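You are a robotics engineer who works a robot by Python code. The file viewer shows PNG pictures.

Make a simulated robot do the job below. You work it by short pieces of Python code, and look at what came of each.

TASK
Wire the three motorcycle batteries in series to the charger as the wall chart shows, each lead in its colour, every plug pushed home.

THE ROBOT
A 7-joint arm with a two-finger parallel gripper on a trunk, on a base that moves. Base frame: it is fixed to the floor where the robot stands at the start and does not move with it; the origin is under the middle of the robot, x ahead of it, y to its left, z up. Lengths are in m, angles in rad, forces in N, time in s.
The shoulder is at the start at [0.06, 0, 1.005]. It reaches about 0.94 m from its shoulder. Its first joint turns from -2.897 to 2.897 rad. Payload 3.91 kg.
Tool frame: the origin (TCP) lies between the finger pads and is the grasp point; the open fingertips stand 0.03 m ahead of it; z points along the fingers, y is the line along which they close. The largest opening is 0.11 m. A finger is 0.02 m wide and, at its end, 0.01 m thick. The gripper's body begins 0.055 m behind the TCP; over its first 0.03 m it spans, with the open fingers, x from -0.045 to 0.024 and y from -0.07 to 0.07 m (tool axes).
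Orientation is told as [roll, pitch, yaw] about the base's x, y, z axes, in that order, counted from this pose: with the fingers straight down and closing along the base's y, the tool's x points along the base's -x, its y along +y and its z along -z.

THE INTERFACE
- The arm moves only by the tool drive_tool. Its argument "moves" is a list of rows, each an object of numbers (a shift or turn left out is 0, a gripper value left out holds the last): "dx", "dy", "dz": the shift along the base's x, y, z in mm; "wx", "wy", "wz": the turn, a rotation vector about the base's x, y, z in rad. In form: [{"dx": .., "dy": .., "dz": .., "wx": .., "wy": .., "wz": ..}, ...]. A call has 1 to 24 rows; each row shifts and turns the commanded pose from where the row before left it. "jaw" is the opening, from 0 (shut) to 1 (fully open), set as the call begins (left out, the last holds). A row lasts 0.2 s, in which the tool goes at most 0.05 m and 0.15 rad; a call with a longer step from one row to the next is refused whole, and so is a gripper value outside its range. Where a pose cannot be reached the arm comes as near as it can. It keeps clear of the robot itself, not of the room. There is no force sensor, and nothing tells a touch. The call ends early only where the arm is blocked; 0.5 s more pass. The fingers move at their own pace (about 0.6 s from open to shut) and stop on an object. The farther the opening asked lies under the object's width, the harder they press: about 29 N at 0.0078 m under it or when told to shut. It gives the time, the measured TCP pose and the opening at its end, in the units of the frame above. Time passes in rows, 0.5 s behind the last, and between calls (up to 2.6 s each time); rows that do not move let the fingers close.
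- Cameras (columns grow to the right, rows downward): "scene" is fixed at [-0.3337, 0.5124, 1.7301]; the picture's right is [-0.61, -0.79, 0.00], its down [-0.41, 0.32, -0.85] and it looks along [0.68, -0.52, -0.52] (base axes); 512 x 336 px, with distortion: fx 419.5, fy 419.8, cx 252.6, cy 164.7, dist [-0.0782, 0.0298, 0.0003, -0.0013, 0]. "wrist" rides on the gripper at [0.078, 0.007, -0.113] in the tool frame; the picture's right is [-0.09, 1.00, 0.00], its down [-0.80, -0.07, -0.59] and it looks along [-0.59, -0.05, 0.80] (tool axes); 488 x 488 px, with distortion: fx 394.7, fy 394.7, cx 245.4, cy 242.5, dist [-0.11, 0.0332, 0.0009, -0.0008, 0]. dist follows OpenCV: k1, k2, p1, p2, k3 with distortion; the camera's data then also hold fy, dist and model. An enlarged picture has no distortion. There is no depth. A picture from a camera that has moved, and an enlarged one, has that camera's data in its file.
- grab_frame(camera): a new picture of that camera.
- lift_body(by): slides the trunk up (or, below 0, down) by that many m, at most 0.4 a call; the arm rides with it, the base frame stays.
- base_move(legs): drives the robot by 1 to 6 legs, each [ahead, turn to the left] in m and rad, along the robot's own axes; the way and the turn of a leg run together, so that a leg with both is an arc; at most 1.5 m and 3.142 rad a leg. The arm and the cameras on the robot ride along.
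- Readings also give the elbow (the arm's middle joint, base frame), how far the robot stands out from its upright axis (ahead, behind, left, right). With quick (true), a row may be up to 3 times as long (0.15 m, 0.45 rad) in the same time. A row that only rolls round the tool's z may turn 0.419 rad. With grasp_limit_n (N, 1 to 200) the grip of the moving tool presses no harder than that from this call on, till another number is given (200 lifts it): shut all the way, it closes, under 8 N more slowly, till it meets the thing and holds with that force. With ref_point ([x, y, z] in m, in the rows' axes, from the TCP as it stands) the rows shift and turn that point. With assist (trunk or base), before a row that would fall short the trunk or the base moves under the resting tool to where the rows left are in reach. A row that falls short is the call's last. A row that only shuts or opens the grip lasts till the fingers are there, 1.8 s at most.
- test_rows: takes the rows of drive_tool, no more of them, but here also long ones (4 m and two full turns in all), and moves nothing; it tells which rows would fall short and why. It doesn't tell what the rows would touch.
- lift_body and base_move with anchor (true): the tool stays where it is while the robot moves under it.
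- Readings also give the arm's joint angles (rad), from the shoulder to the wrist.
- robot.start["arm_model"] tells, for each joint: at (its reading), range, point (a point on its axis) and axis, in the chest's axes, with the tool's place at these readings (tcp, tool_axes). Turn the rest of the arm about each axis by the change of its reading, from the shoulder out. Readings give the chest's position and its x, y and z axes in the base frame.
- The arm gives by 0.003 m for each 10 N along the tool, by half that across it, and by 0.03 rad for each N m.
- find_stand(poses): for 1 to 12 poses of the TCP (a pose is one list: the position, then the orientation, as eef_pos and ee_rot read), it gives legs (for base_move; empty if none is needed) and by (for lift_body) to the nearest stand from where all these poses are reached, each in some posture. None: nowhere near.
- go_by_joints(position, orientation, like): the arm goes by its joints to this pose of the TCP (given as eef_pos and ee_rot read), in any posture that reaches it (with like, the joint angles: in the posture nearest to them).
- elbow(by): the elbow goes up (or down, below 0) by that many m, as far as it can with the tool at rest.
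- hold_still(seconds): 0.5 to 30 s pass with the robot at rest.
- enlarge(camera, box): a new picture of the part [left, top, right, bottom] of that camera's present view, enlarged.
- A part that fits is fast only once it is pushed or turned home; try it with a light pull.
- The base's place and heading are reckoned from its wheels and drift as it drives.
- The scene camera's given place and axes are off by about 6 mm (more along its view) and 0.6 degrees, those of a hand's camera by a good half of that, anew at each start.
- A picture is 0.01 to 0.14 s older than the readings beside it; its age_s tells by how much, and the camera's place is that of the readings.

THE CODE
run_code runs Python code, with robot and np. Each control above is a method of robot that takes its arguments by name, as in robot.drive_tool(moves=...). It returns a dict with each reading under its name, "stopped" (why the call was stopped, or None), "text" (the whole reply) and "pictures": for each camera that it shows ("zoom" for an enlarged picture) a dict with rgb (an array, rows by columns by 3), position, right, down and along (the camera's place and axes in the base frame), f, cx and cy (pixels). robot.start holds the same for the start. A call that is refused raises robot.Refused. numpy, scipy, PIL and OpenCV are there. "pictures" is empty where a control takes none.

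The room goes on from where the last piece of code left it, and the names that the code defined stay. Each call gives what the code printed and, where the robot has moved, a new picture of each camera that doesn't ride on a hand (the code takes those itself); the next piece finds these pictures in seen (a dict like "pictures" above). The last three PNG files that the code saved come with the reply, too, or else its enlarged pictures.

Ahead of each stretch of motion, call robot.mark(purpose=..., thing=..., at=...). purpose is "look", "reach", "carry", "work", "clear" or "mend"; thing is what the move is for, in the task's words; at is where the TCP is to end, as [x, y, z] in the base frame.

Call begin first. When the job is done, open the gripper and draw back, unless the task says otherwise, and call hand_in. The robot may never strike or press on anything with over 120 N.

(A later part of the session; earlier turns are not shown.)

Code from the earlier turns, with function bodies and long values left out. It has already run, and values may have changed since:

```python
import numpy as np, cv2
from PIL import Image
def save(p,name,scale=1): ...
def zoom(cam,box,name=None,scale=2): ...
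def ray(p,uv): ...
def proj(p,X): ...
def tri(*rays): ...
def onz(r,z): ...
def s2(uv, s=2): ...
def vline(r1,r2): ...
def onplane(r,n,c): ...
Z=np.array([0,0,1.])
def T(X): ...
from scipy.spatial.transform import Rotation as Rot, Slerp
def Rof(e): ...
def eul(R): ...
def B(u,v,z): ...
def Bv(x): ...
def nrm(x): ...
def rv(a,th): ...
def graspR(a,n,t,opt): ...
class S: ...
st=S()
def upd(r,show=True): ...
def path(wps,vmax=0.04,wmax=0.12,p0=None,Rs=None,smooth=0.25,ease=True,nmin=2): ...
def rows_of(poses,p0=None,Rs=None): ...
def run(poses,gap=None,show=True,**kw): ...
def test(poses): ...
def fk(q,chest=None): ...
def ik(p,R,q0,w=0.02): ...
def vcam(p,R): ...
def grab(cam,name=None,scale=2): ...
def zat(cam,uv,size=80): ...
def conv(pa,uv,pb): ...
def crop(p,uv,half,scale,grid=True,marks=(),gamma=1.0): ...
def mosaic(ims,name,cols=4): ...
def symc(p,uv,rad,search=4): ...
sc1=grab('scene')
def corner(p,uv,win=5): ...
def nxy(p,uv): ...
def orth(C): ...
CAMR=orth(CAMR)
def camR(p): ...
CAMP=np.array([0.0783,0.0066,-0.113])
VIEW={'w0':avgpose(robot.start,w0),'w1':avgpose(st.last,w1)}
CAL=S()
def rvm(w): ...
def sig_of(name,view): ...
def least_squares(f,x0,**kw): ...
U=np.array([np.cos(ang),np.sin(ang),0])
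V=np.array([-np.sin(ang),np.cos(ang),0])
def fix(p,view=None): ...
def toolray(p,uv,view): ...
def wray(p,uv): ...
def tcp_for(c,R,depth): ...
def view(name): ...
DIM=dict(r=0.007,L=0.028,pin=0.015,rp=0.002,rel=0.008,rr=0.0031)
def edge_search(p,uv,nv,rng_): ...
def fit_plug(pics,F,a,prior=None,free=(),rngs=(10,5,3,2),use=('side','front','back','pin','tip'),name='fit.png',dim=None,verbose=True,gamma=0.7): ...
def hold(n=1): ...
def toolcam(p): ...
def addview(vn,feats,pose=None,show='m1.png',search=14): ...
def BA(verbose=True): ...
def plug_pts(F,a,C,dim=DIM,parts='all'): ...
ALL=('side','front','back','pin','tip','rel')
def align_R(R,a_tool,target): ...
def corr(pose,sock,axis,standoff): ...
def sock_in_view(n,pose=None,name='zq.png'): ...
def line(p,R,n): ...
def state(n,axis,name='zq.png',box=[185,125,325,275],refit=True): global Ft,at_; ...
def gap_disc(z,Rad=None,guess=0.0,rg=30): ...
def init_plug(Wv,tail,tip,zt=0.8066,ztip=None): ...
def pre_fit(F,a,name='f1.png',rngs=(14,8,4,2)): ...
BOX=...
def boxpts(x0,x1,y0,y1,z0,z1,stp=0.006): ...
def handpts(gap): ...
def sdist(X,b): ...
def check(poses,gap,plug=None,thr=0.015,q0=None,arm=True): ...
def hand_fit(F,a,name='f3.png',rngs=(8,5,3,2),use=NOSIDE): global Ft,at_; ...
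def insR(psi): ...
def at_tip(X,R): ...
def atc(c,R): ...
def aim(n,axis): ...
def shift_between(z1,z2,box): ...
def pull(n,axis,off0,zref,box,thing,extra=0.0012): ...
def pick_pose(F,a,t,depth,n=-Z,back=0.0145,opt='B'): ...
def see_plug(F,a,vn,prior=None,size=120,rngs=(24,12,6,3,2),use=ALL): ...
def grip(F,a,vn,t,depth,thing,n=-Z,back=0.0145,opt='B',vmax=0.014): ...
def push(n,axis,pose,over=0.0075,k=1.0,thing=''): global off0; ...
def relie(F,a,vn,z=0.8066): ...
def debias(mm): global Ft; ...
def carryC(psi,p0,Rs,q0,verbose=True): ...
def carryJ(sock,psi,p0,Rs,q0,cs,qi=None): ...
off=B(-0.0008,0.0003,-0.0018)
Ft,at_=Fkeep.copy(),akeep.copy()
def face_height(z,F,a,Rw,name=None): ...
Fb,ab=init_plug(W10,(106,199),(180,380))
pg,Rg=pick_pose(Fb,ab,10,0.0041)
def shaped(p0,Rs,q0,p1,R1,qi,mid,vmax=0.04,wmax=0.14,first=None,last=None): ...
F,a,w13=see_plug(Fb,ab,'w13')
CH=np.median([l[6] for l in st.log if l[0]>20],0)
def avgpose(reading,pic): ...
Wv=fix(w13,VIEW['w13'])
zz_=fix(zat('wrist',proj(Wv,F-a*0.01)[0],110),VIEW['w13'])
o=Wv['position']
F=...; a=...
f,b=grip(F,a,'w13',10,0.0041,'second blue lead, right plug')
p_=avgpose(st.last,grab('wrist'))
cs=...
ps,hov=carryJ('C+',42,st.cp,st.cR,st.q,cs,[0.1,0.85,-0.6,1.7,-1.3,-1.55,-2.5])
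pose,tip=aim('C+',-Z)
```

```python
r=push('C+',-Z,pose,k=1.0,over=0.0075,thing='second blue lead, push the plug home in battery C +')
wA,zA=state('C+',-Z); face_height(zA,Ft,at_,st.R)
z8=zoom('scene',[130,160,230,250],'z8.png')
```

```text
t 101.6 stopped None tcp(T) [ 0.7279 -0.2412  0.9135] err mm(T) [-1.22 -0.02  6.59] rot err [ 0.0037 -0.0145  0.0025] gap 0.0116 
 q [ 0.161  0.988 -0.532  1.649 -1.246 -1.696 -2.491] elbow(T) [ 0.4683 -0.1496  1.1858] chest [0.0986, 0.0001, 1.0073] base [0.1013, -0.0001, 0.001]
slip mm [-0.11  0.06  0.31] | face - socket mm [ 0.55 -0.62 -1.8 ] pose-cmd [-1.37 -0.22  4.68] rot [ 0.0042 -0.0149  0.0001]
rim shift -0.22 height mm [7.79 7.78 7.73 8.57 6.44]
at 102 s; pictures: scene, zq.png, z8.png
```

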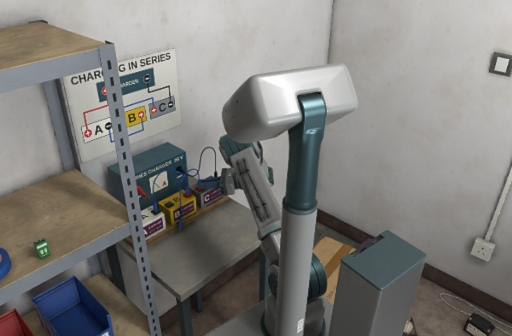

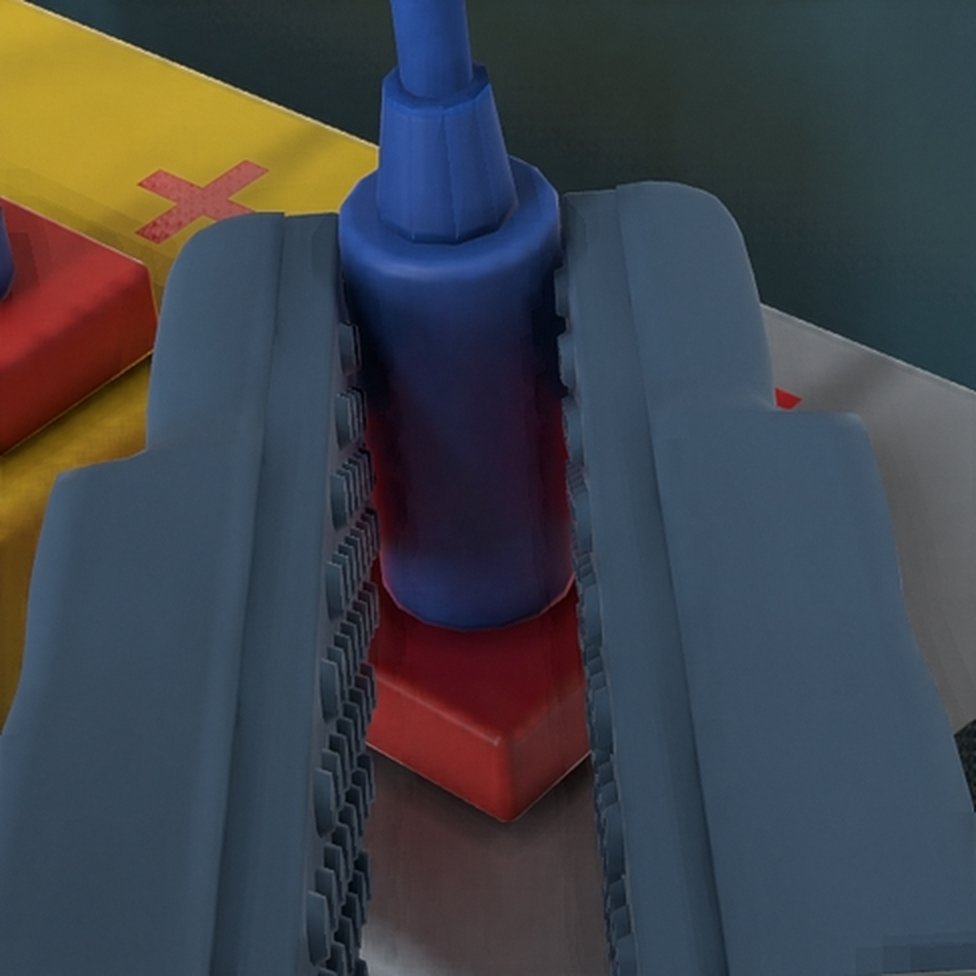

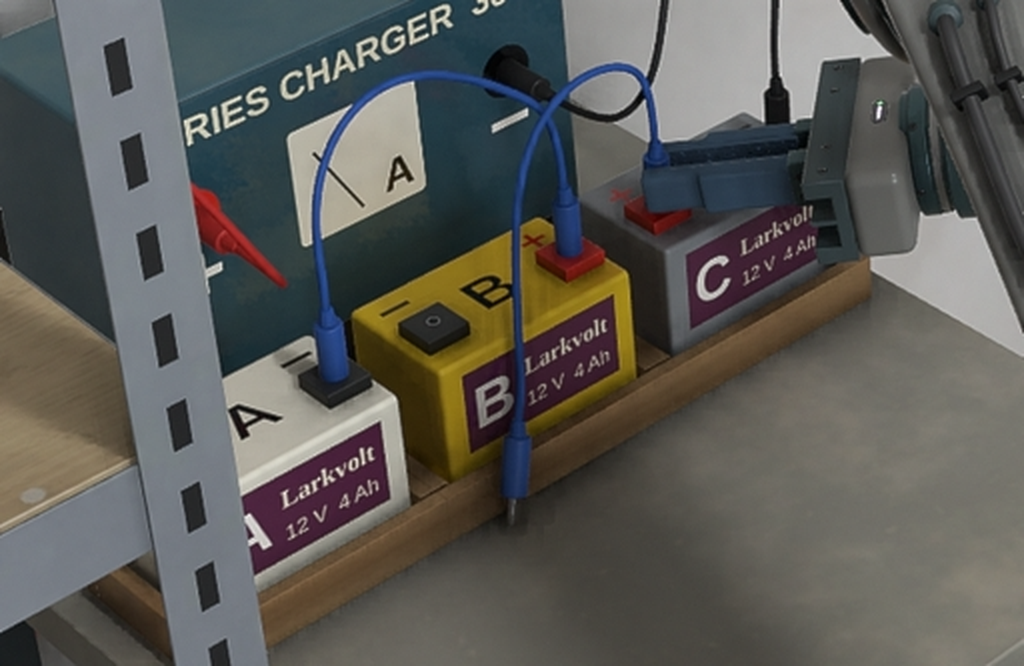

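```python
off0=B(-0.001,0,-0.0013)
zC=pull('C+',-Z,off0,zA,(200,335,285,410),'second blue lead, light pull on the plug in battery C +',extra=0.0015)
wa=grab('wrist','wa.png'); z9=zat('scene',conv(z8,s2((517,470)),sc1),84); save(z9,'z9.png',2)
```

```text
dev 5.99
t 102.5 stopped None tcp(T) [ 0.7283 -0.241   0.9139] err mm(T) [-0.89  0.13 -0.5 ] rot err [ 0.0005 -0.0025  0.001 ] gap 0.0116 
 q [ 0.157  0.979 -0.536  1.655 -1.255 -1.688 -2.484] elbow(T) [ 0.4681 -0.1473  1.1902] chest [0.0994, -0.0013, 1.0058] base [0.1013, -0.0001, 0.001]
slip mm [-0.08  0.01  0.15] | face - socket mm [ 0.09 -0.21 -1.44] pose-cmd [-1.46  0.36 -2.21] rot [ 0.     -0.0028 -0.0007]
gap change (0.24, np.int64(0), 0.99)
at 103 s; pictures: scene, zq.png, wa.png, z9.png
```

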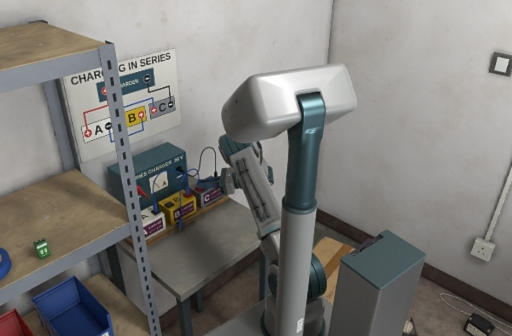

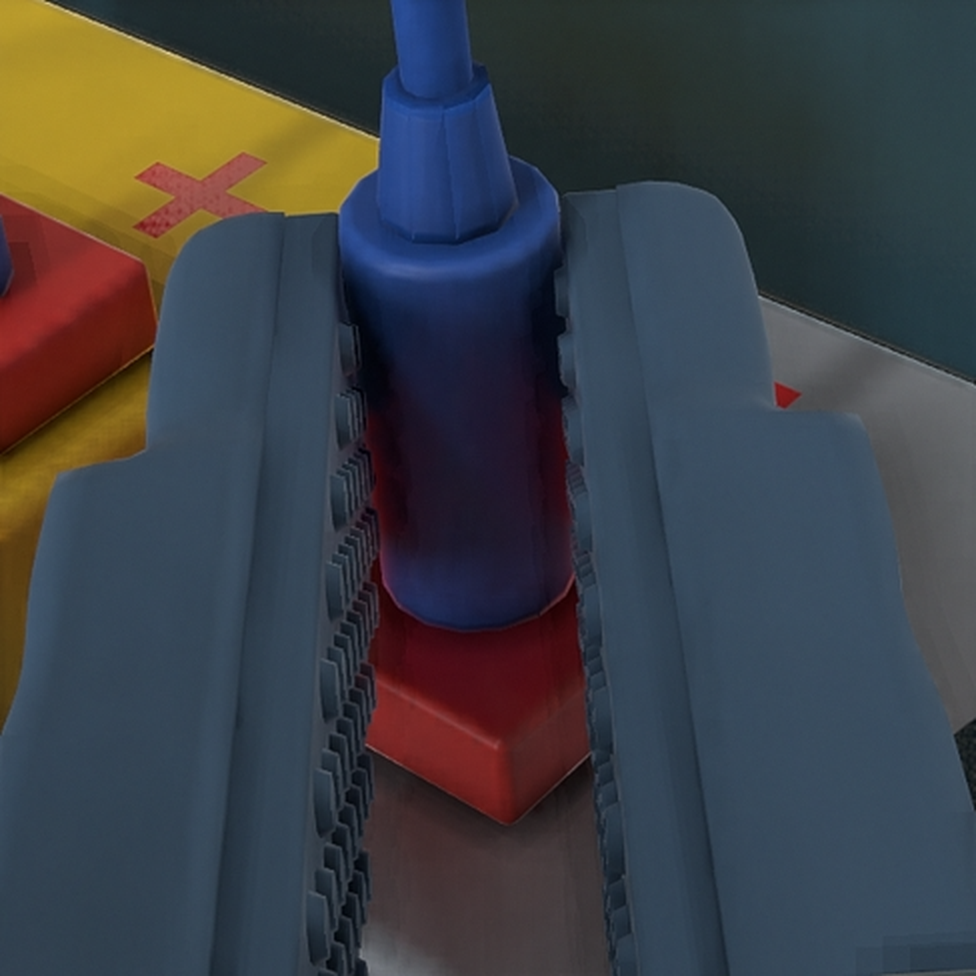

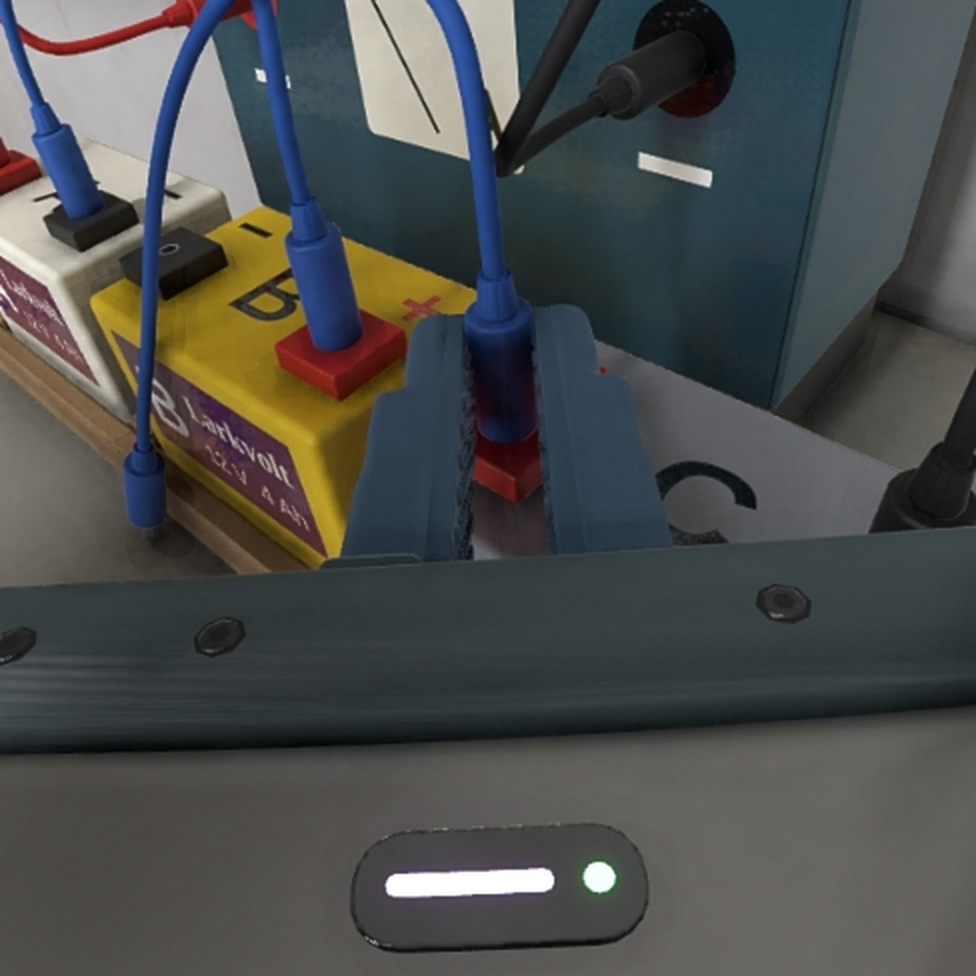

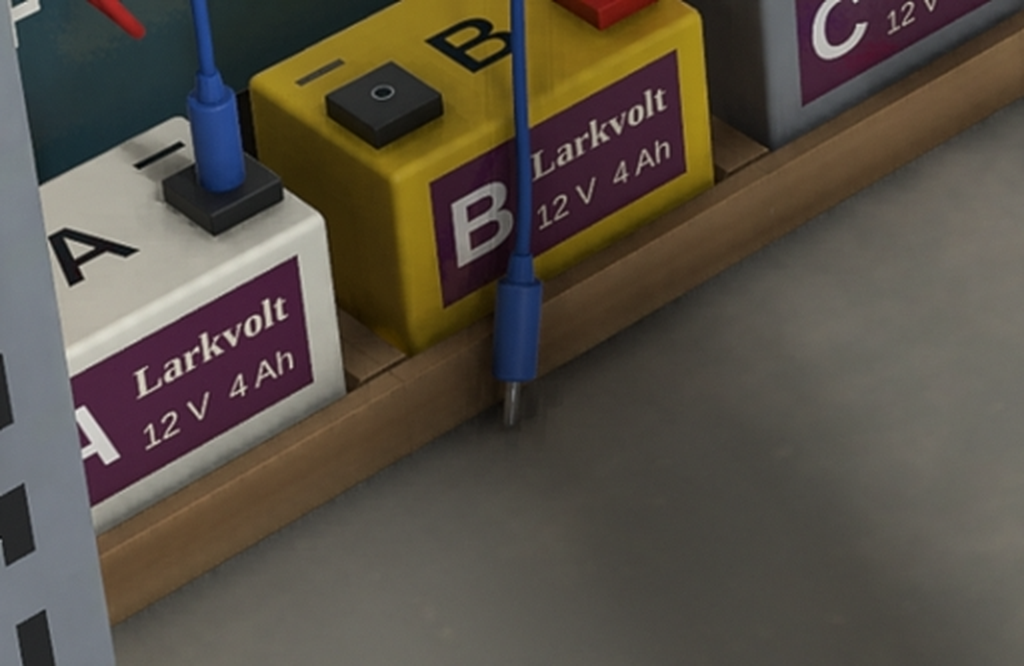

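```python
pose=avgpose(st.last,wa); Wa=fix(wa,pose); Z9=fix(z9,'s')
tl,e1=tri(ray(Wa,s2((143,446))),ray(Z9,s2((521,256)))); tp_,e2=tri(ray(Wa,s2((151,541))),ray(Z9,s2((510,427)))); print(T(tl),T(tp_),e1,e2,np.linalg.norm(tl-tp_))
a=nrm(tp_-tl); F=(tl+tp_)/2+a*0.0102
zw=fix(zat('wrist',s2((146,490)),84),pose); zw['use']=('side','front','back','rel'); Z9['rs']=0.5
F,a,_=fit_plug([zw,Z9],F,a,use=ALL,rngs=(10,6,3,2),name='f1.png'); print('F',T(F),'a',T(a),'centre',T(F-a*0.014),'lean',np.degrees(np.arccos(-a[2])))
Fh,ah=F.copy(),a.copy()
BOX['pC+']=(0.74,0.753,-0.23,-0.216,0.89,0.96)
for psi in (-10,-5,0,5):
  for t in (10,18):
    n=U*np.cos(np.radians(psi))+V*np.sin(np.radians(psi)); pg,Rg=pick_pose(F,a,t,0.004,n)
    print(psi,t,'z',T(Rg[:,2]),'y',T(Rg[:,1])); check([(pg,Rg)],0.022,thr=0.025,arm=False); q,e=ik(pg,Rg,np.array([-0.3,0.7,-0.5,2.2,-0.5,-0.9,-2.4])); print('   ',np.round(q,2),round(e,3),T(fk(q)[2][3]))
```

```text
[ 0.7085 -0.103   0.8479] [ 0.6991 -0.0872  0.7999] [9.60633907014645e-07, 9.606339068103036e-07] [0.0005127492448078544, 0.0005127492448081028] 0.05144374655400247
{'back': (8, 0.38), 'front': (15, 0.39), 'rel': (12, 0.13), 'side': (28, 0.24)}
{'back': (8, 0.83), 'front': (15, 1.21), 'pin': (12, 0.5), 'rel': (12, 0.54), 'side': (28, 0.27), 'tip': (3, 0.29)}
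sd mm [0.03 0.07 0.06] ang [0.001 0.003] {}
F [ 0.7017 -0.0913  0.8143] a [-0.1847  0.335  -0.9239] centre [ 0.7043 -0.096   0.8272] lean 22.493976388069203
-10 10 z [ 0.922  -0.0364 -0.3855] y [-0.1653 -0.9373 -0.3068]
1 rows; near: {'finger/tray': (3.1, 0), 'finger/batt': (6.2, 0), 'finger/table': (11.2, 0), 'housing/table': (14.0, 0)}
    [-0.39  0.79 -0.44  2.35 -0.18 -1.17 -2.47] 0.0 [0.4477 0.0215 1.2486]
-10 18 z [ 0.8643  0.0122 -0.5028] y [-0.1653 -0.9373 -0.3068]
1 rows; near: {'finger/tray': (4.0, 0), 'finger/batt': (5.2, 0), 'finger/table': (11.3, 0)}
    [-0.37  0.72 -0.45  2.32 -0.35 -0.97 -2.4 ] 0.0 [0.4302 0.0112 1.2698]
-5 10 z [ 0.9324  0.0423 -0.359 ] y [-0.0824 -0.9421 -0.3251]
1 rows; near: {'finger/tray': (2.9, 0), 'finger/batt': (7.9, 0), 'finger/table': (10.8, 0), 'housing/table': (11.1, 0)}
    [-0.32  0.81 -0.42  2.34 -0.29 -1.24 -2.47] 0.0 [0.4543 0.0035 1.2434]
-5 18 z [ 0.8743  0.0882 -0.4773] y [-0.0824 -0.9421 -0.3251]
1 rows; near: {'finger/tray': (2.7, 0), 'finger/batt': (6.8, 0), 'finger/table': (10.9, 0), 'housing/table': (23.9, 0)}
    [-0.31  0.73 -0.44  2.32 -0.46 -1.05 -2.4 ] 0.0 [ 0.4365 -0.0041  1.265 ]
0 10 z [ 0.9358  0.1202 -0.3315] y [ 0.     -0.9401 -0.3409]
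1 rows; near: {'finger/tray': (1.2, 0), 'housing/table': (8.1, 0), 'finger/batt': (9.5, 0), 'finger/table': (10.6, 0)}
    [-0.26  0.83 -0.41  2.33 -0.4  -1.31 -2.47] 0.0 [ 0.4603 -0.0135  1.2374]
0 18 z [ 0.8776  0.1634 -0.4507] y [-0.     -0.9401 -0.3409]
1 rows; near: {'finger/tray': (1.1, 0), 'finger/batt': (8.5, 0), 'finger/table': (10.6, 0), 'housing/table': (20.8, 0)}
    [-0.25  0.76 -0.43  2.3  -0.56 -1.12 -2.39] 0.0 [ 0.4427 -0.0183  1.2591]
5 10 z [ 0.9324  0.1968 -0.303 ] y [ 0.0815 -0.9316 -0.3541]
1 rows; near: {'finger/tray': (-0.0, 0), 'housing/table': (5.1, 0), 'finger/batt': (7.9, 0), 'finger/table': (10.4, 0)}
    [-0.21  0.85 -0.41  2.3  -0.51 -1.37 -2.47] 0.0 [ 0.4657 -0.0295  1.2306]
5 18 z [ 0.8744  0.2374 -0.4232] y [ 0.0815 -0.9316 -0.3541]
1 rows; near: {'finger/tray': (-0.5, 0), 'finger/batt': (6.9, 0), 'finger/table': (10.4, 0), 'housing/table': (17.7, 0)}
    [-0.21  0.78 -0.43  2.28 -0.66 -1.19 -2.39] 0.0 [ 0.4487 -0.0315  1.2522]
at 103 s; pictures: f1.png
```

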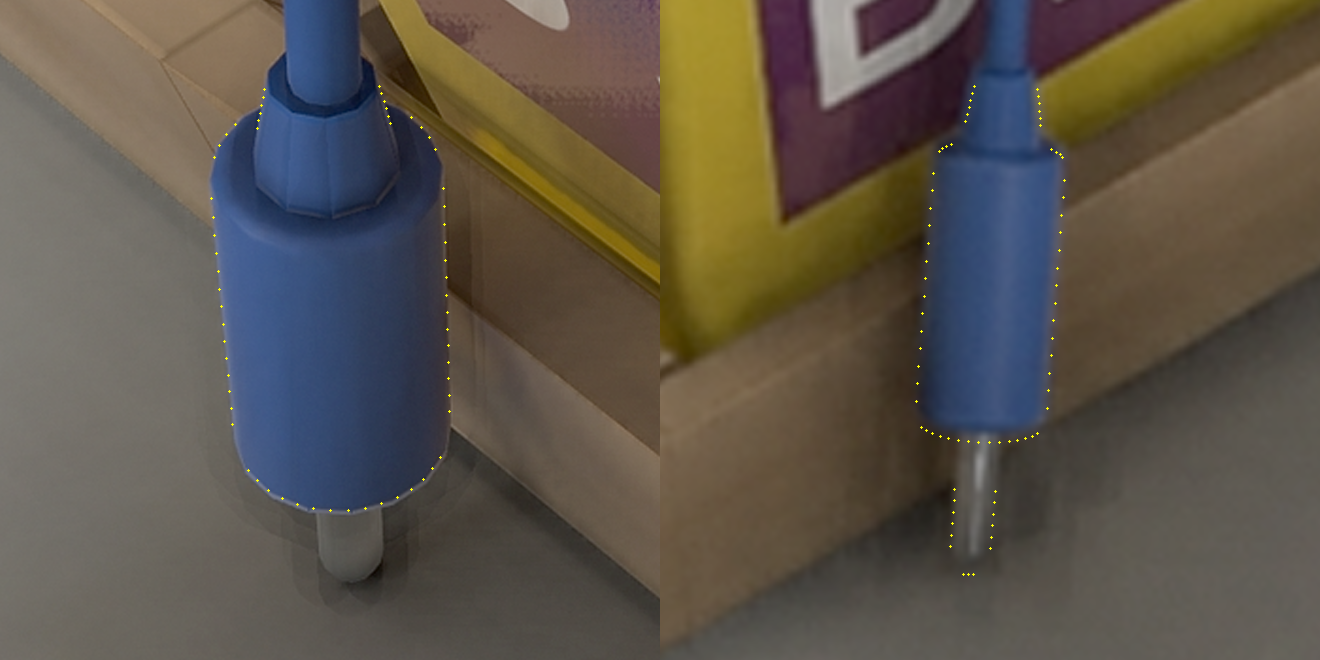

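```python
BOX['tray']=(0.7088,0.81,-0.332,0.075,0.8,0.8215)
n1=U*np.cos(np.radians(-8))+V*np.sin(np.radians(-8)); pg,Rg=pick_pose(Fh,ah,15,0.004,n1); pre=pg-Rg[:,2]*0.033
out=st.cp-st.cR[:,2]*0.04+0.002*Z
ps=shaped(st.cp,st.cR,st.q,pre-off,Rg,[-0.3,0.65,-0.45,2.35,-0.35,-1.0,-2.4],[(0.4,(0.655,-0.215,0.905)),(0.8,(0.638,-0.135,0.875))],first=(out,st.cR),vmax=0.035,wmax=0.12)
qp=check(ps,0.023,thr=0.02); test(ps); print('elbow',T(fk(qp)[2][3]))
robot.mark(purpose='clear',thing='second blue lead, plug in battery C +',at=[float(x) for x in out])
r=run(hold(1),gap=0.023,show=False)
robot.mark(purpose='reach',thing='second blue lead, free plug',at=[float(x) for x in pg])
r=run(ps)
F,a,w14=see_plug(Fh,ah,'w14'); z8=zoom('scene',[100,140,270,280],'z8.png')
```

```text
goal q [-0.33  0.67 -0.44  2.43 -0.35 -1.1  -2.47] 0.0
11 rows; near: {'finger/pC+': (5.1, 0), 'finger/tC+': (9.5, 0), 'finger/batt': (16.2, 2)}
 q end [-0.26  0.66 -0.36  2.43 -0.34 -1.08 -2.52  0.  ] max step [0.08 0.05 0.04 0.15 0.15 0.12 0.04] max err 0.0
every row is in reach
elbow [ 0.4171 -0.0158  1.2852]
t 105.9 stopped None tcp(T) [ 0.6513 -0.098   0.8536] err mm(T) [-1.26 -0.07 -2.42] rot err [ 0.003   0.004  -0.0035] gap 0.0224 
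 q [-0.244  0.66  -0.346  2.429 -0.33  -1.08  -2.527] elbow(T) [ 0.4194 -0.0189  1.2859] chest [0.0996, -0.0012, 1.006] base [0.1013, -0.0001, 0.001]
{'back': (8, 0.25), 'front': (15, 0.25), 'pin': (12, 0.0), 'rel': (12, 0.25), 'side': (28, 0.01), 'tip': (3, 0.07)}
sd mm [0.15 0.08 0.22] ang [0.004 0.001] {}
F [ 0.7017 -0.0926  0.8141] a [-0.1898  0.3285 -0.9252] off [-0.7665  0.0391 -2.5032]
at 106 s; pictures: scene, w14.png, f1.png, z8.png
```

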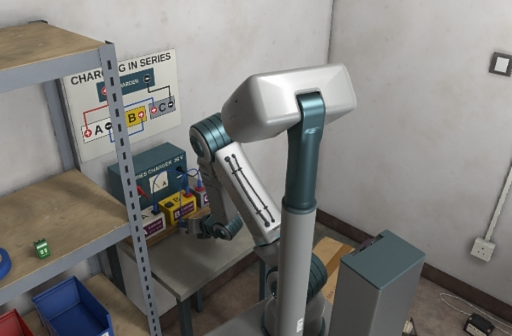

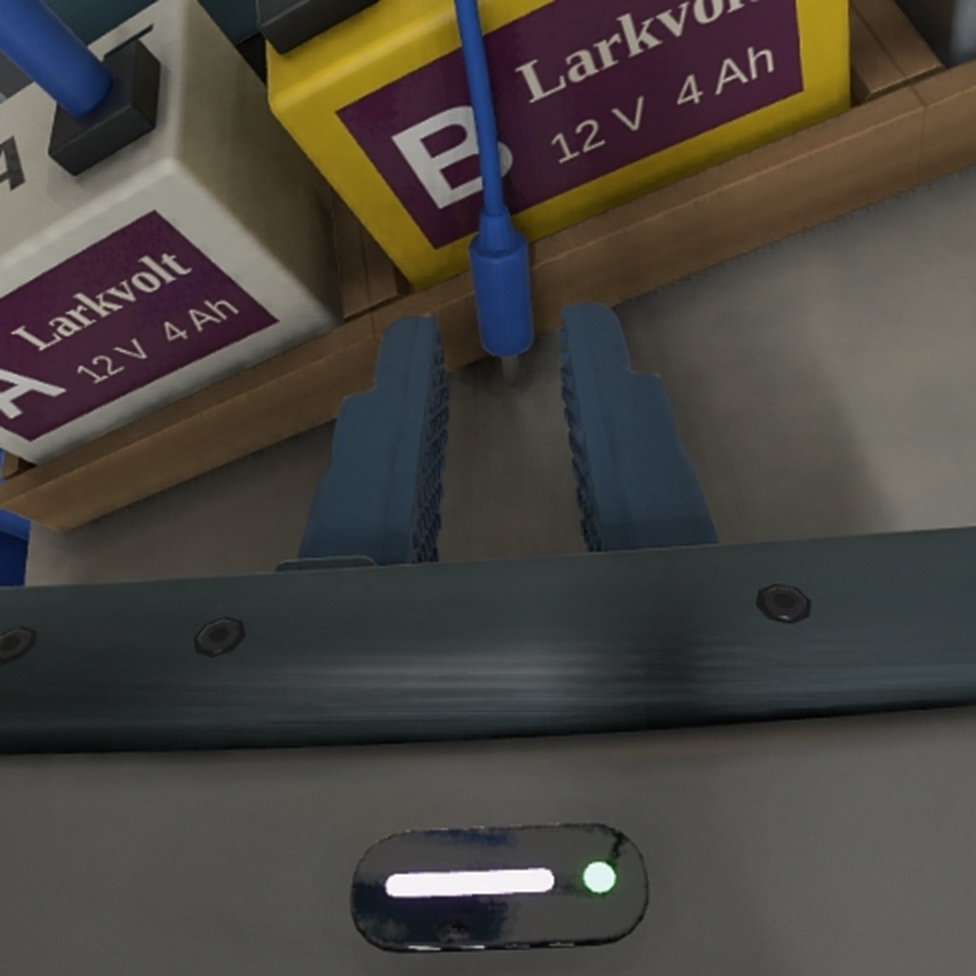

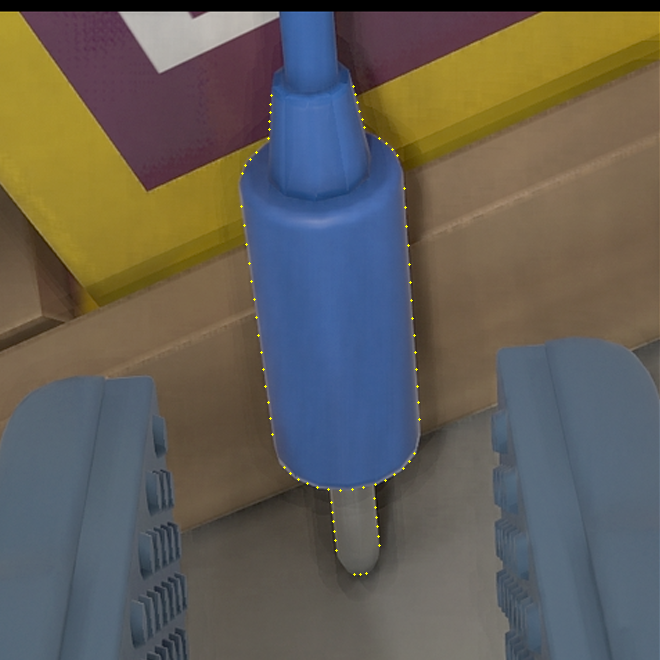

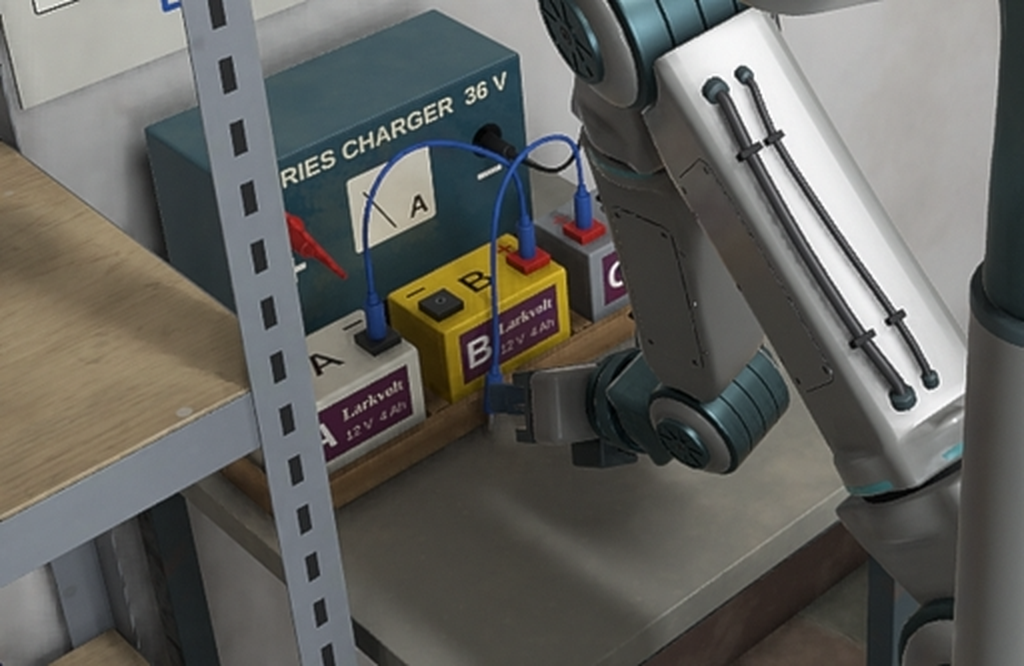

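```python
f,b=grip(F,a,'w14',14,0.0045,'second blue lead, free plug',n=n1)
p_=avgpose(st.last,grab('wrist')); print('from world',p_[1].T@(F-p_[0]),p_[1].T@a)
if abs(f[1])<0.003 and (f-b*0.014)[2]<0.0278:
    r=run(hold(1),gap=0); hand_fit(f*[1,0,1],b*[1,0,1])
    Ri=insR(20); hov=at_tip(CAL.X['B-']+0.009*Z,Ri)-off; sl=Slerp([0,1],Rot.from_matrix([st.cR,Ri]))
    ps=path([(st.cp+0.025*Z-0.012*U,st.cR),atc(B(0.69,-0.097,0.915),sl(0.75).as_matrix()),atc(B(0.715,-0.097,0.942),Ri),(hov+0.004*Z-0.008*Ri[:,2],Ri),(hov,Ri)],vmax=0.025,wmax=0.12,smooth=0.2)
    q=check(ps,0.012,(Ft,at_),thr=0.02); test(ps); print('elbow',T(fk(q)[2][3]))
```

```text
4 rows; near: {'finger/tray': (1.8, 3), 'finger/batt': (5.7, 3)}
t 107.1 stopped None tcp(T) [ 0.6815 -0.0978  0.8404] err mm(T) [-0.83  0.1  -0.85] rot err [-0.0013  0.0019 -0.0008] gap 0.0224 
 q [-0.253  0.73  -0.335  2.335 -0.298 -1.066 -2.524] elbow(T) [ 0.4385 -0.0132  1.2646] chest [0.0995, -0.0012, 1.006] base [0.1013, -0.0001, 0.001]
{'back': (8, 0.21), 'front': (15, 0.27), 'pin': (12, 0.02), 'rel': (12, 0.27), 'side': (28, 0.01), 'tip': (3, 0.01)}
sd mm [0.13 0.01 0.19] ang [0.002 0.003] {}
in tool F [-0.0147 -0.0002  0.0292] a [-0.9706 -0.0003  0.2407] tilt 13.9 centre [-0.0013 -0.0002  0.0258] pose-cmd [-0.5803  0.0103 -1.7128]
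from world [-0.0148  0.0002  0.0292] [-0.9702 -0.0018  0.2424]
t 107.6 stopped None tcp(T) [ 0.6817 -0.0977  0.8403] err mm(T) [-0.61  0.16 -0.95] rot err [-0.0005  0.0012 -0.0011] gap 0.0119 
 q [-0.253  0.73  -0.335  2.335 -0.298 -1.066 -2.524] elbow(T) [ 0.4385 -0.0132  1.2646] chest [0.0996, -0.0012, 1.006] base [0.1013, -0.0001, 0.001]
{'back': (8, 0.27), 'front': (15, 0.27), 'pin': (12, 0.01), 'rel': (12, 0.48), 'tip': (3, 0.04)}
sd mm [0.19 0.02 0.29] ang [0.003 0.004] {}
Ft [-0.0147  0.0001  0.0289] a [-0.9704 -0.0006  0.2414] tilt 14.0 tip [-0.0298  0.0001  0.0326]
10 rows; near: {'plug/tray': (4.5, 0), 'plug/table': (9.2, 0), 'finger/tray': (9.4, 0), 'finger/batt': (9.6, 0), 'plug/tB-': (11.3, 9), 'plug/batt': (11.4, 0), 'plug/arch1': (19.7, 8)}
 q end [-0.19  0.63 -0.44  2.18 -0.77 -1.22 -2.69  0.  ] max step [0.02 0.04 0.02 0.06 0.09 0.06 0.05] max err 0.0
every row is in reach
elbow [ 0.4095 -0.0368  1.2926]
at 108 s; pictures: scene, f1.png, f3.png
```

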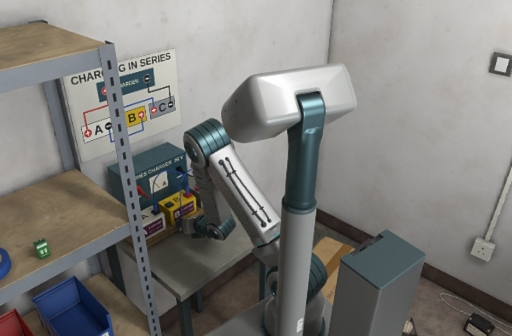

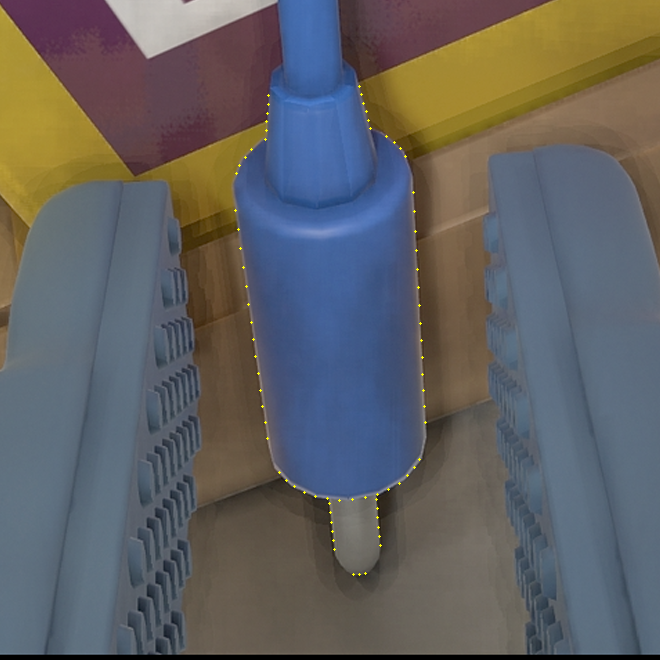

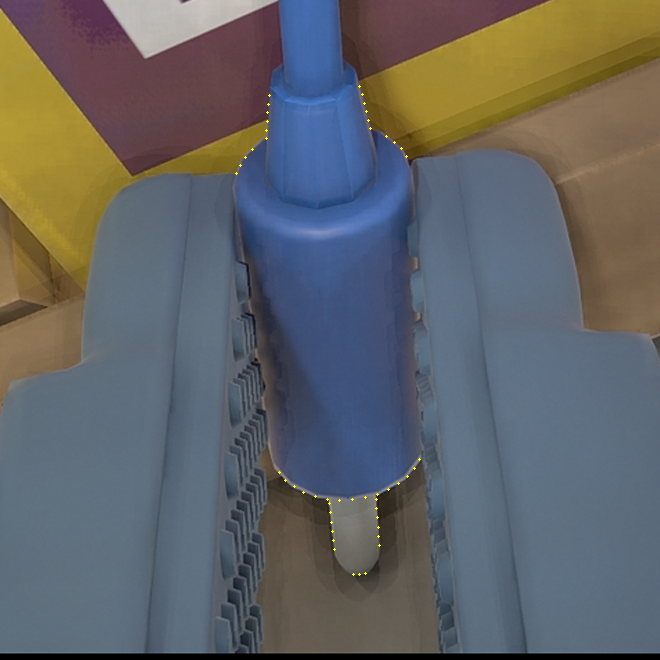

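```python
robot.mark(purpose='carry',thing='second blue lead, plug for battery B -',at=[float(x) for x in hov])
r=run(ps)
pose,tip=aim('B-',-Z); z8=zoom('scene',[100,140,270,280],'z8.png'); wa=grab('wrist','wa.png')
```

```text
t 110.0 stopped None tcp(T) [ 0.7251 -0.0961  0.9399] err mm(T) [ 0.74  1.06 -1.4 ] rot err [ 0.0014 -0.0016 -0.0039] gap 0.0119 
 q [-0.199  0.639 -0.447  2.183 -0.763 -1.222 -2.686] elbow(T) [ 0.4099 -0.0348  1.2908] chest [0.0996, -0.0012, 1.006] base [0.1013, -0.0001, 0.001]
{'back': (8, 0.25), 'front': (15, 0.71), 'pin': (12, 0.25), 'rel': (12, 0.37), 'tip': (2, 0.03)}
sd mm [0.2  0.02 0.29] ang [0.003 0.004] {}
Ft [-0.0155  0.      0.0302] a [-0.9751 -0.002   0.2216] tilt 12.8 tip [-0.0306 -0.      0.0337]
sym 0.99 shift mm [0.0111 0.26   0.0829]
tip-socket mm [2.222  1.2676 8.0528] axis [-0.0181 -0.0048 -0.9998] pose-cmd [ 0.6201  1.3067 -1.7586]
at 110 s; pictures: scene, zq.png, z8.png, wa.png
```

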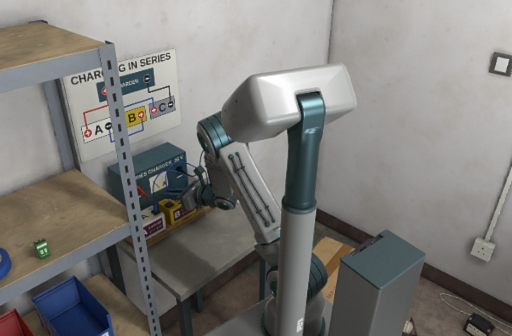

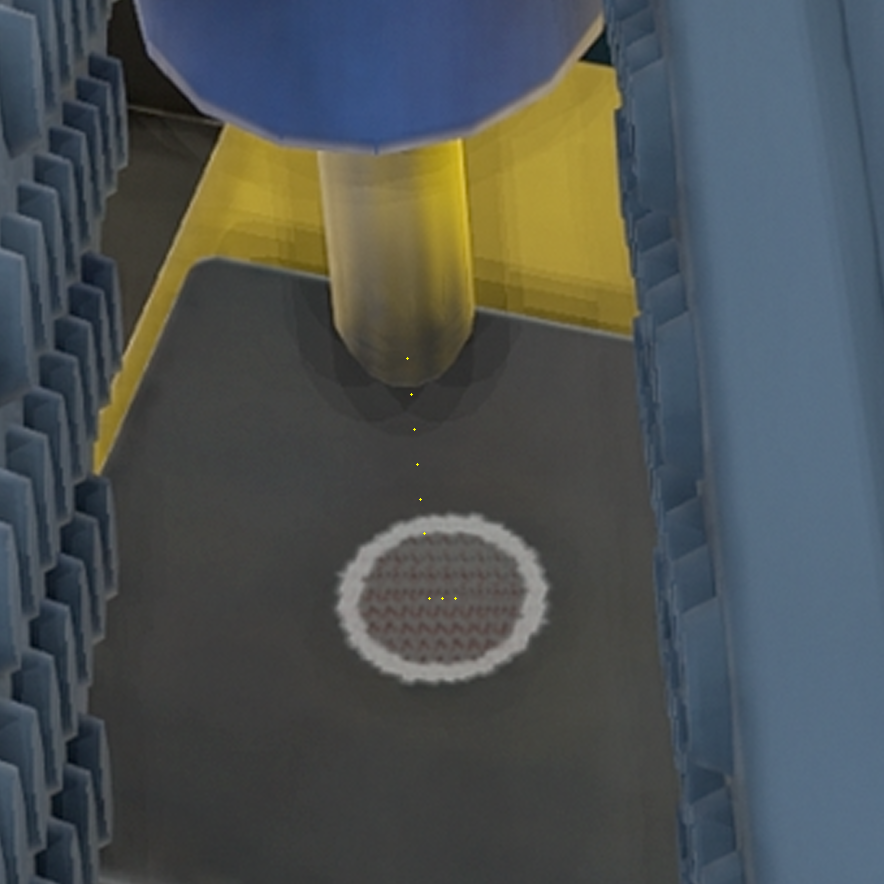

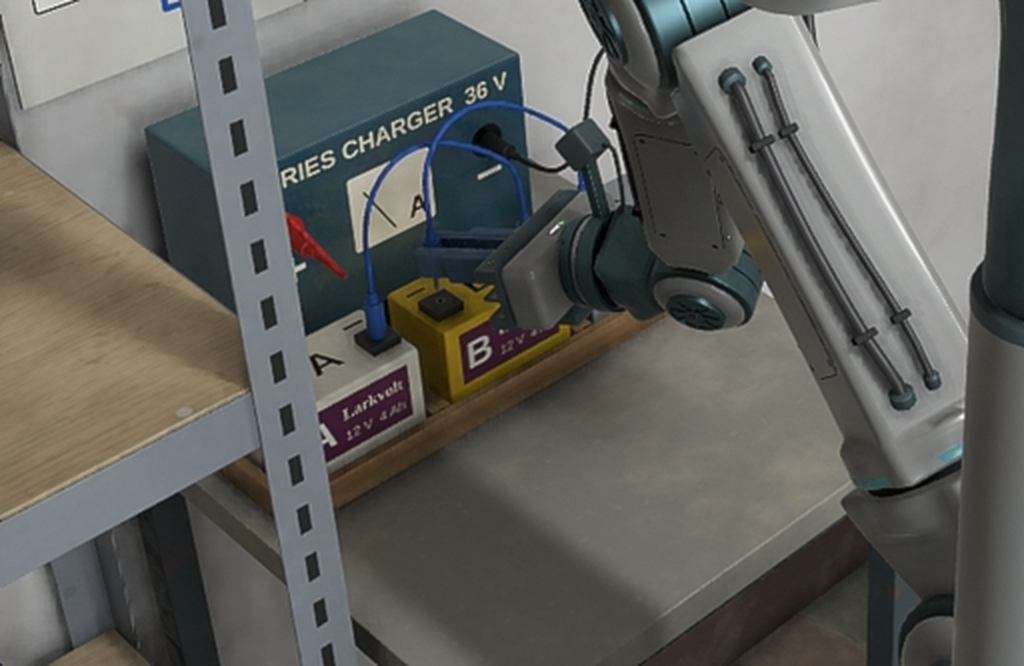

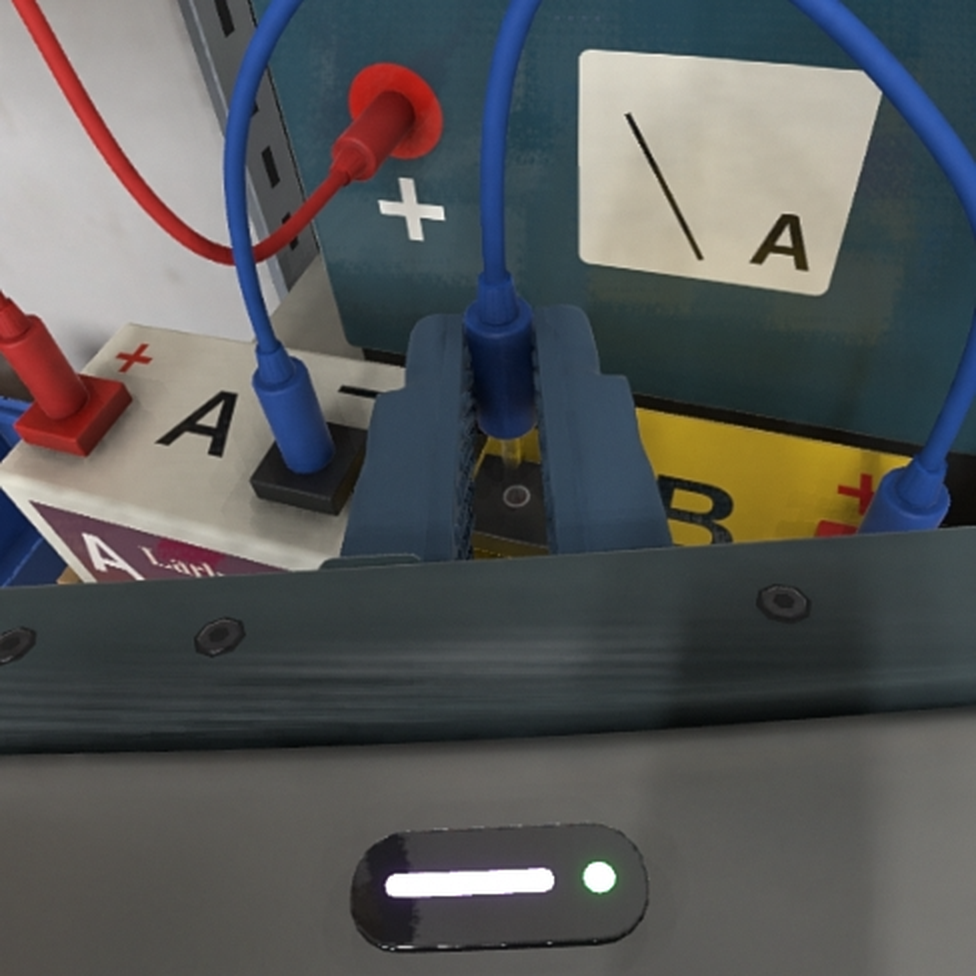

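```python
Ft,at_=np.array([-0.0147,0.0001,0.0289]),nrm([-0.9704,-0.001,0.2414])
tip=pose[0]+pose[1]@(Ft+at_*DIM['pin']); print('tip-socket mm',T(tip-CAL.X['B-'])*1000)
zs_=fix(zat('scene',proj(fix(sc1,'s'),tip)[0],84),'s'); g=proj(zs_,CAL.X['B-'])[0]; uv,sc=symc(zs_,g,7,3); print(uv-g,sc)
tp2=proj(zs_,np.array([tip,tip+0.005*Z,tip+0.01*Z,tip+0.001*nrm(pose[1][:,2]*[1,1,0])]))+(uv-g); print((tp2[3]-tp2[0])*12,'px per mm deeper')
mosaic([crop(zs_,uv-[0,12],30,12,False,gamma=0.5),crop(zs_,uv-[0,12],30,12,False,np.vstack([tp2[:3],uv]),0.5)],'m1.png',2)
```

```text
tip-socket mm [1.5233 0.9024 9.1294]
[-0.05 -0.4 ] 0.7050575898594943
[-18.0949  -5.0731] px per mm deeper
at 110 s; pictures: m1.png
```

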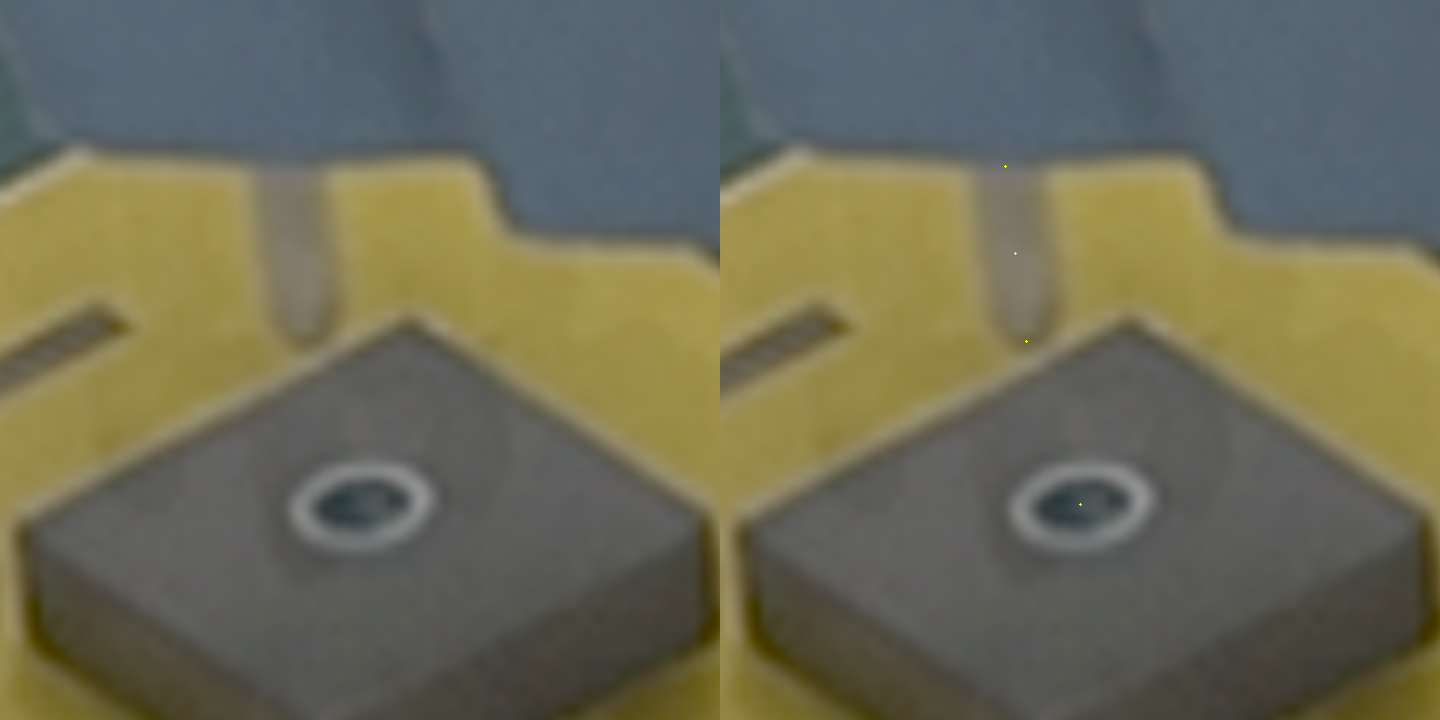

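```python
r=push('B-',-Z,pose,k=0.97,over=0.0078,thing='second blue lead, push the plug home in battery B -')
wA,zA=state('B-',-Z); face_height(zA,Ft,at_,st.R)
Image.fromarray(crop(zA,(244,300),150,3,False,gamma=0.5)).save('zq.png')
```

```text
t 112.2 stopped None tcp(T) [ 0.7232 -0.0978  0.9132] err mm(T) [0.28 0.2  4.29] rot err [ 0.0058 -0.0204 -0.0026] gap 0.0119 
 q [-0.18   0.717 -0.431  2.178 -0.724 -1.297 -2.731] elbow(T) [ 0.4329 -0.0374  1.2729] chest [0.0978, 0.0006, 1.0066] base [0.1013, -0.0001, 0.003]
slip mm [-0.01 -0.07  0.01] | face - socket mm [ 0.05 -0.72 -1.77] pose-cmd [0.27 0.35 3.8 ] rot [ 0.0062 -0.0199 -0.0037]
rim shift -0.05 height mm [7.71 7.29 7.34 7.34 7.39]
at 112 s; pictures: scene, zq.png
```

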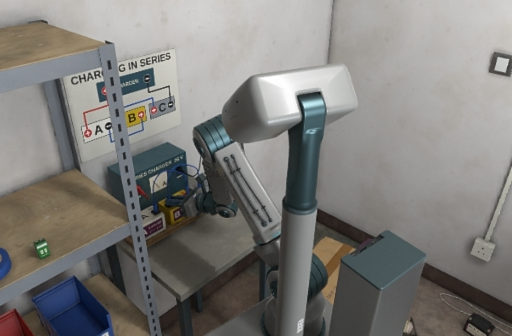

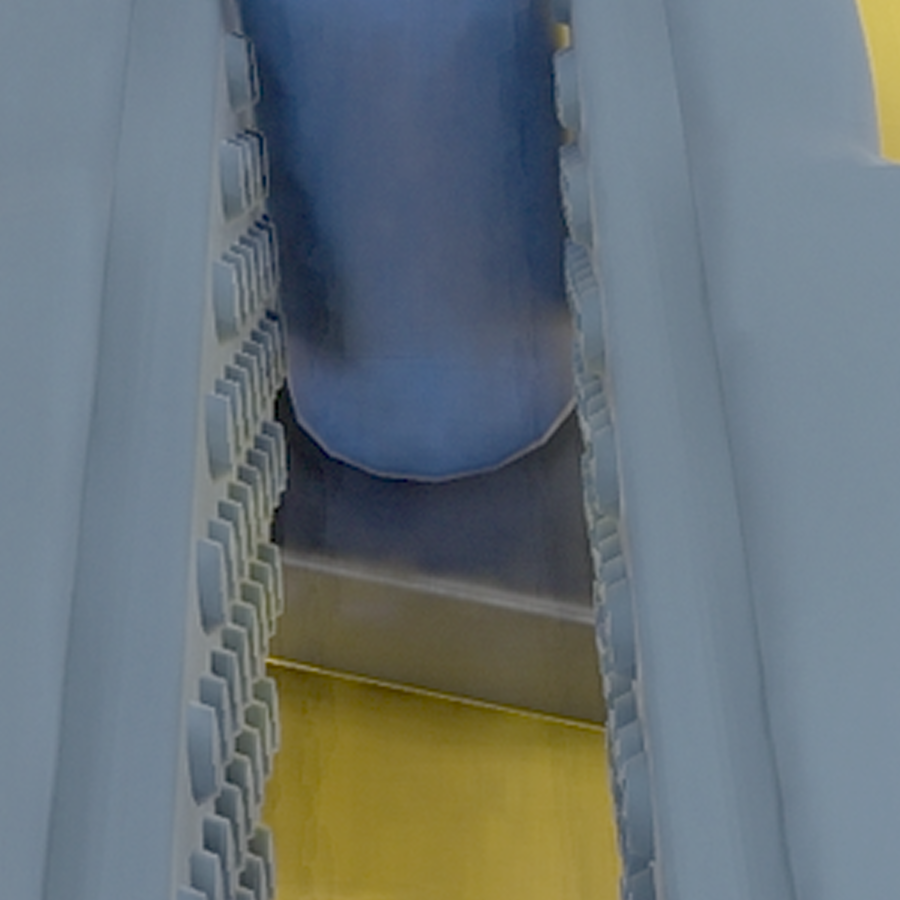

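```python
off0=B(0,0.0005,-0.0017)
zC=pull('B-',-Z,off0,zA,(200,325,285,400),'second blue lead, light pull on the plug in battery B -',extra=0.0015)
gc=shift_between(zA,zC,(200,325,285,400))
Re=graspR(-Z,U*np.cos(np.radians(12))+V*np.sin(np.radians(12)),27,'B'); pe=B(0.615,-0.125,1.035)
out=st.cp-st.cR[:,2]*0.045
ps1=path([(out,st.cR)],vmax=0.025,ease=False); ps2=path([(pe,Re)],p0=out,vmax=0.035); q=check(ps1,0.024); check(ps2,0.11,q0=q,thr=0.03); test(ps1+ps2)
if gc[0]<0.55:
    robot.mark(purpose='clear',thing='second blue lead, plug in battery B -',at=[float(x) for x in pe])
    run(hold(1),gap=0.024,show=False); run(ps1,show=False); r=run(ps2,gap=0.11)
    wE=view('wE'); z8=zoom('scene',[100,130,250,260],'z8.png')
```

```text
dev 5.5
t 113.0 stopped None tcp(T) [ 0.7237 -0.0978  0.9136] err mm(T) [ 0.79  0.22 -2.31] rot err [ 0.0029 -0.0023 -0.004 ] gap 0.0119 
 q [-0.185  0.705 -0.435  2.178 -0.737 -1.274 -2.721] elbow(T) [ 0.4312 -0.0375  1.274 ] chest [0.1005, 0.0005, 1.0059] base [0.1013, -0.0001, 0.003]
slip mm [-0.   -0.06 -0.06] | face - socket mm [-0.28 -0.58 -0.85] pose-cmd [ 0.34  0.58 -1.91] rot [ 0.0031 -0.004  -0.0032]
gap change (0.33, np.int64(1), 0.98)
2 rows; near: {'finger/tB-': (13.2, 0)}
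 q end [-0.15  0.64 -0.48  2.29 -0.82 -1.33 -2.75  0.  ] max step [0.02 0.03 0.02 0.05 0.04 0.03 0.01] max err 0.0
6 rows; near: {'finger/pB+': (13.0, 0), 'finger/tB+': (28.4, 0)}
 q end [-0.26  0.09 -0.57  2.41 -1.12 -0.71 -2.45  0.  ] max step [0.03 0.13 0.03 0.04 0.08 0.15 0.08] max err 0.0
every row is in reach
t 116.3 stopped None tcp(T) [ 0.6151 -0.1248  1.0328] err mm(T) [ 0.15  0.21 -2.2 ] rot err [-0.0004 -0.0026 -0.    ] gap 0.11 
 q [-0.267  0.096 -0.579  2.414 -1.1   -0.717 -2.463] elbow(T) [ 0.227  -0.038   1.3793] chest [0.1005, 0.0003, 1.0061] base [0.1013, -0.0001, 0.001]
at 116 s; pictures: scene, zq.png, wE.png, z8.png
```

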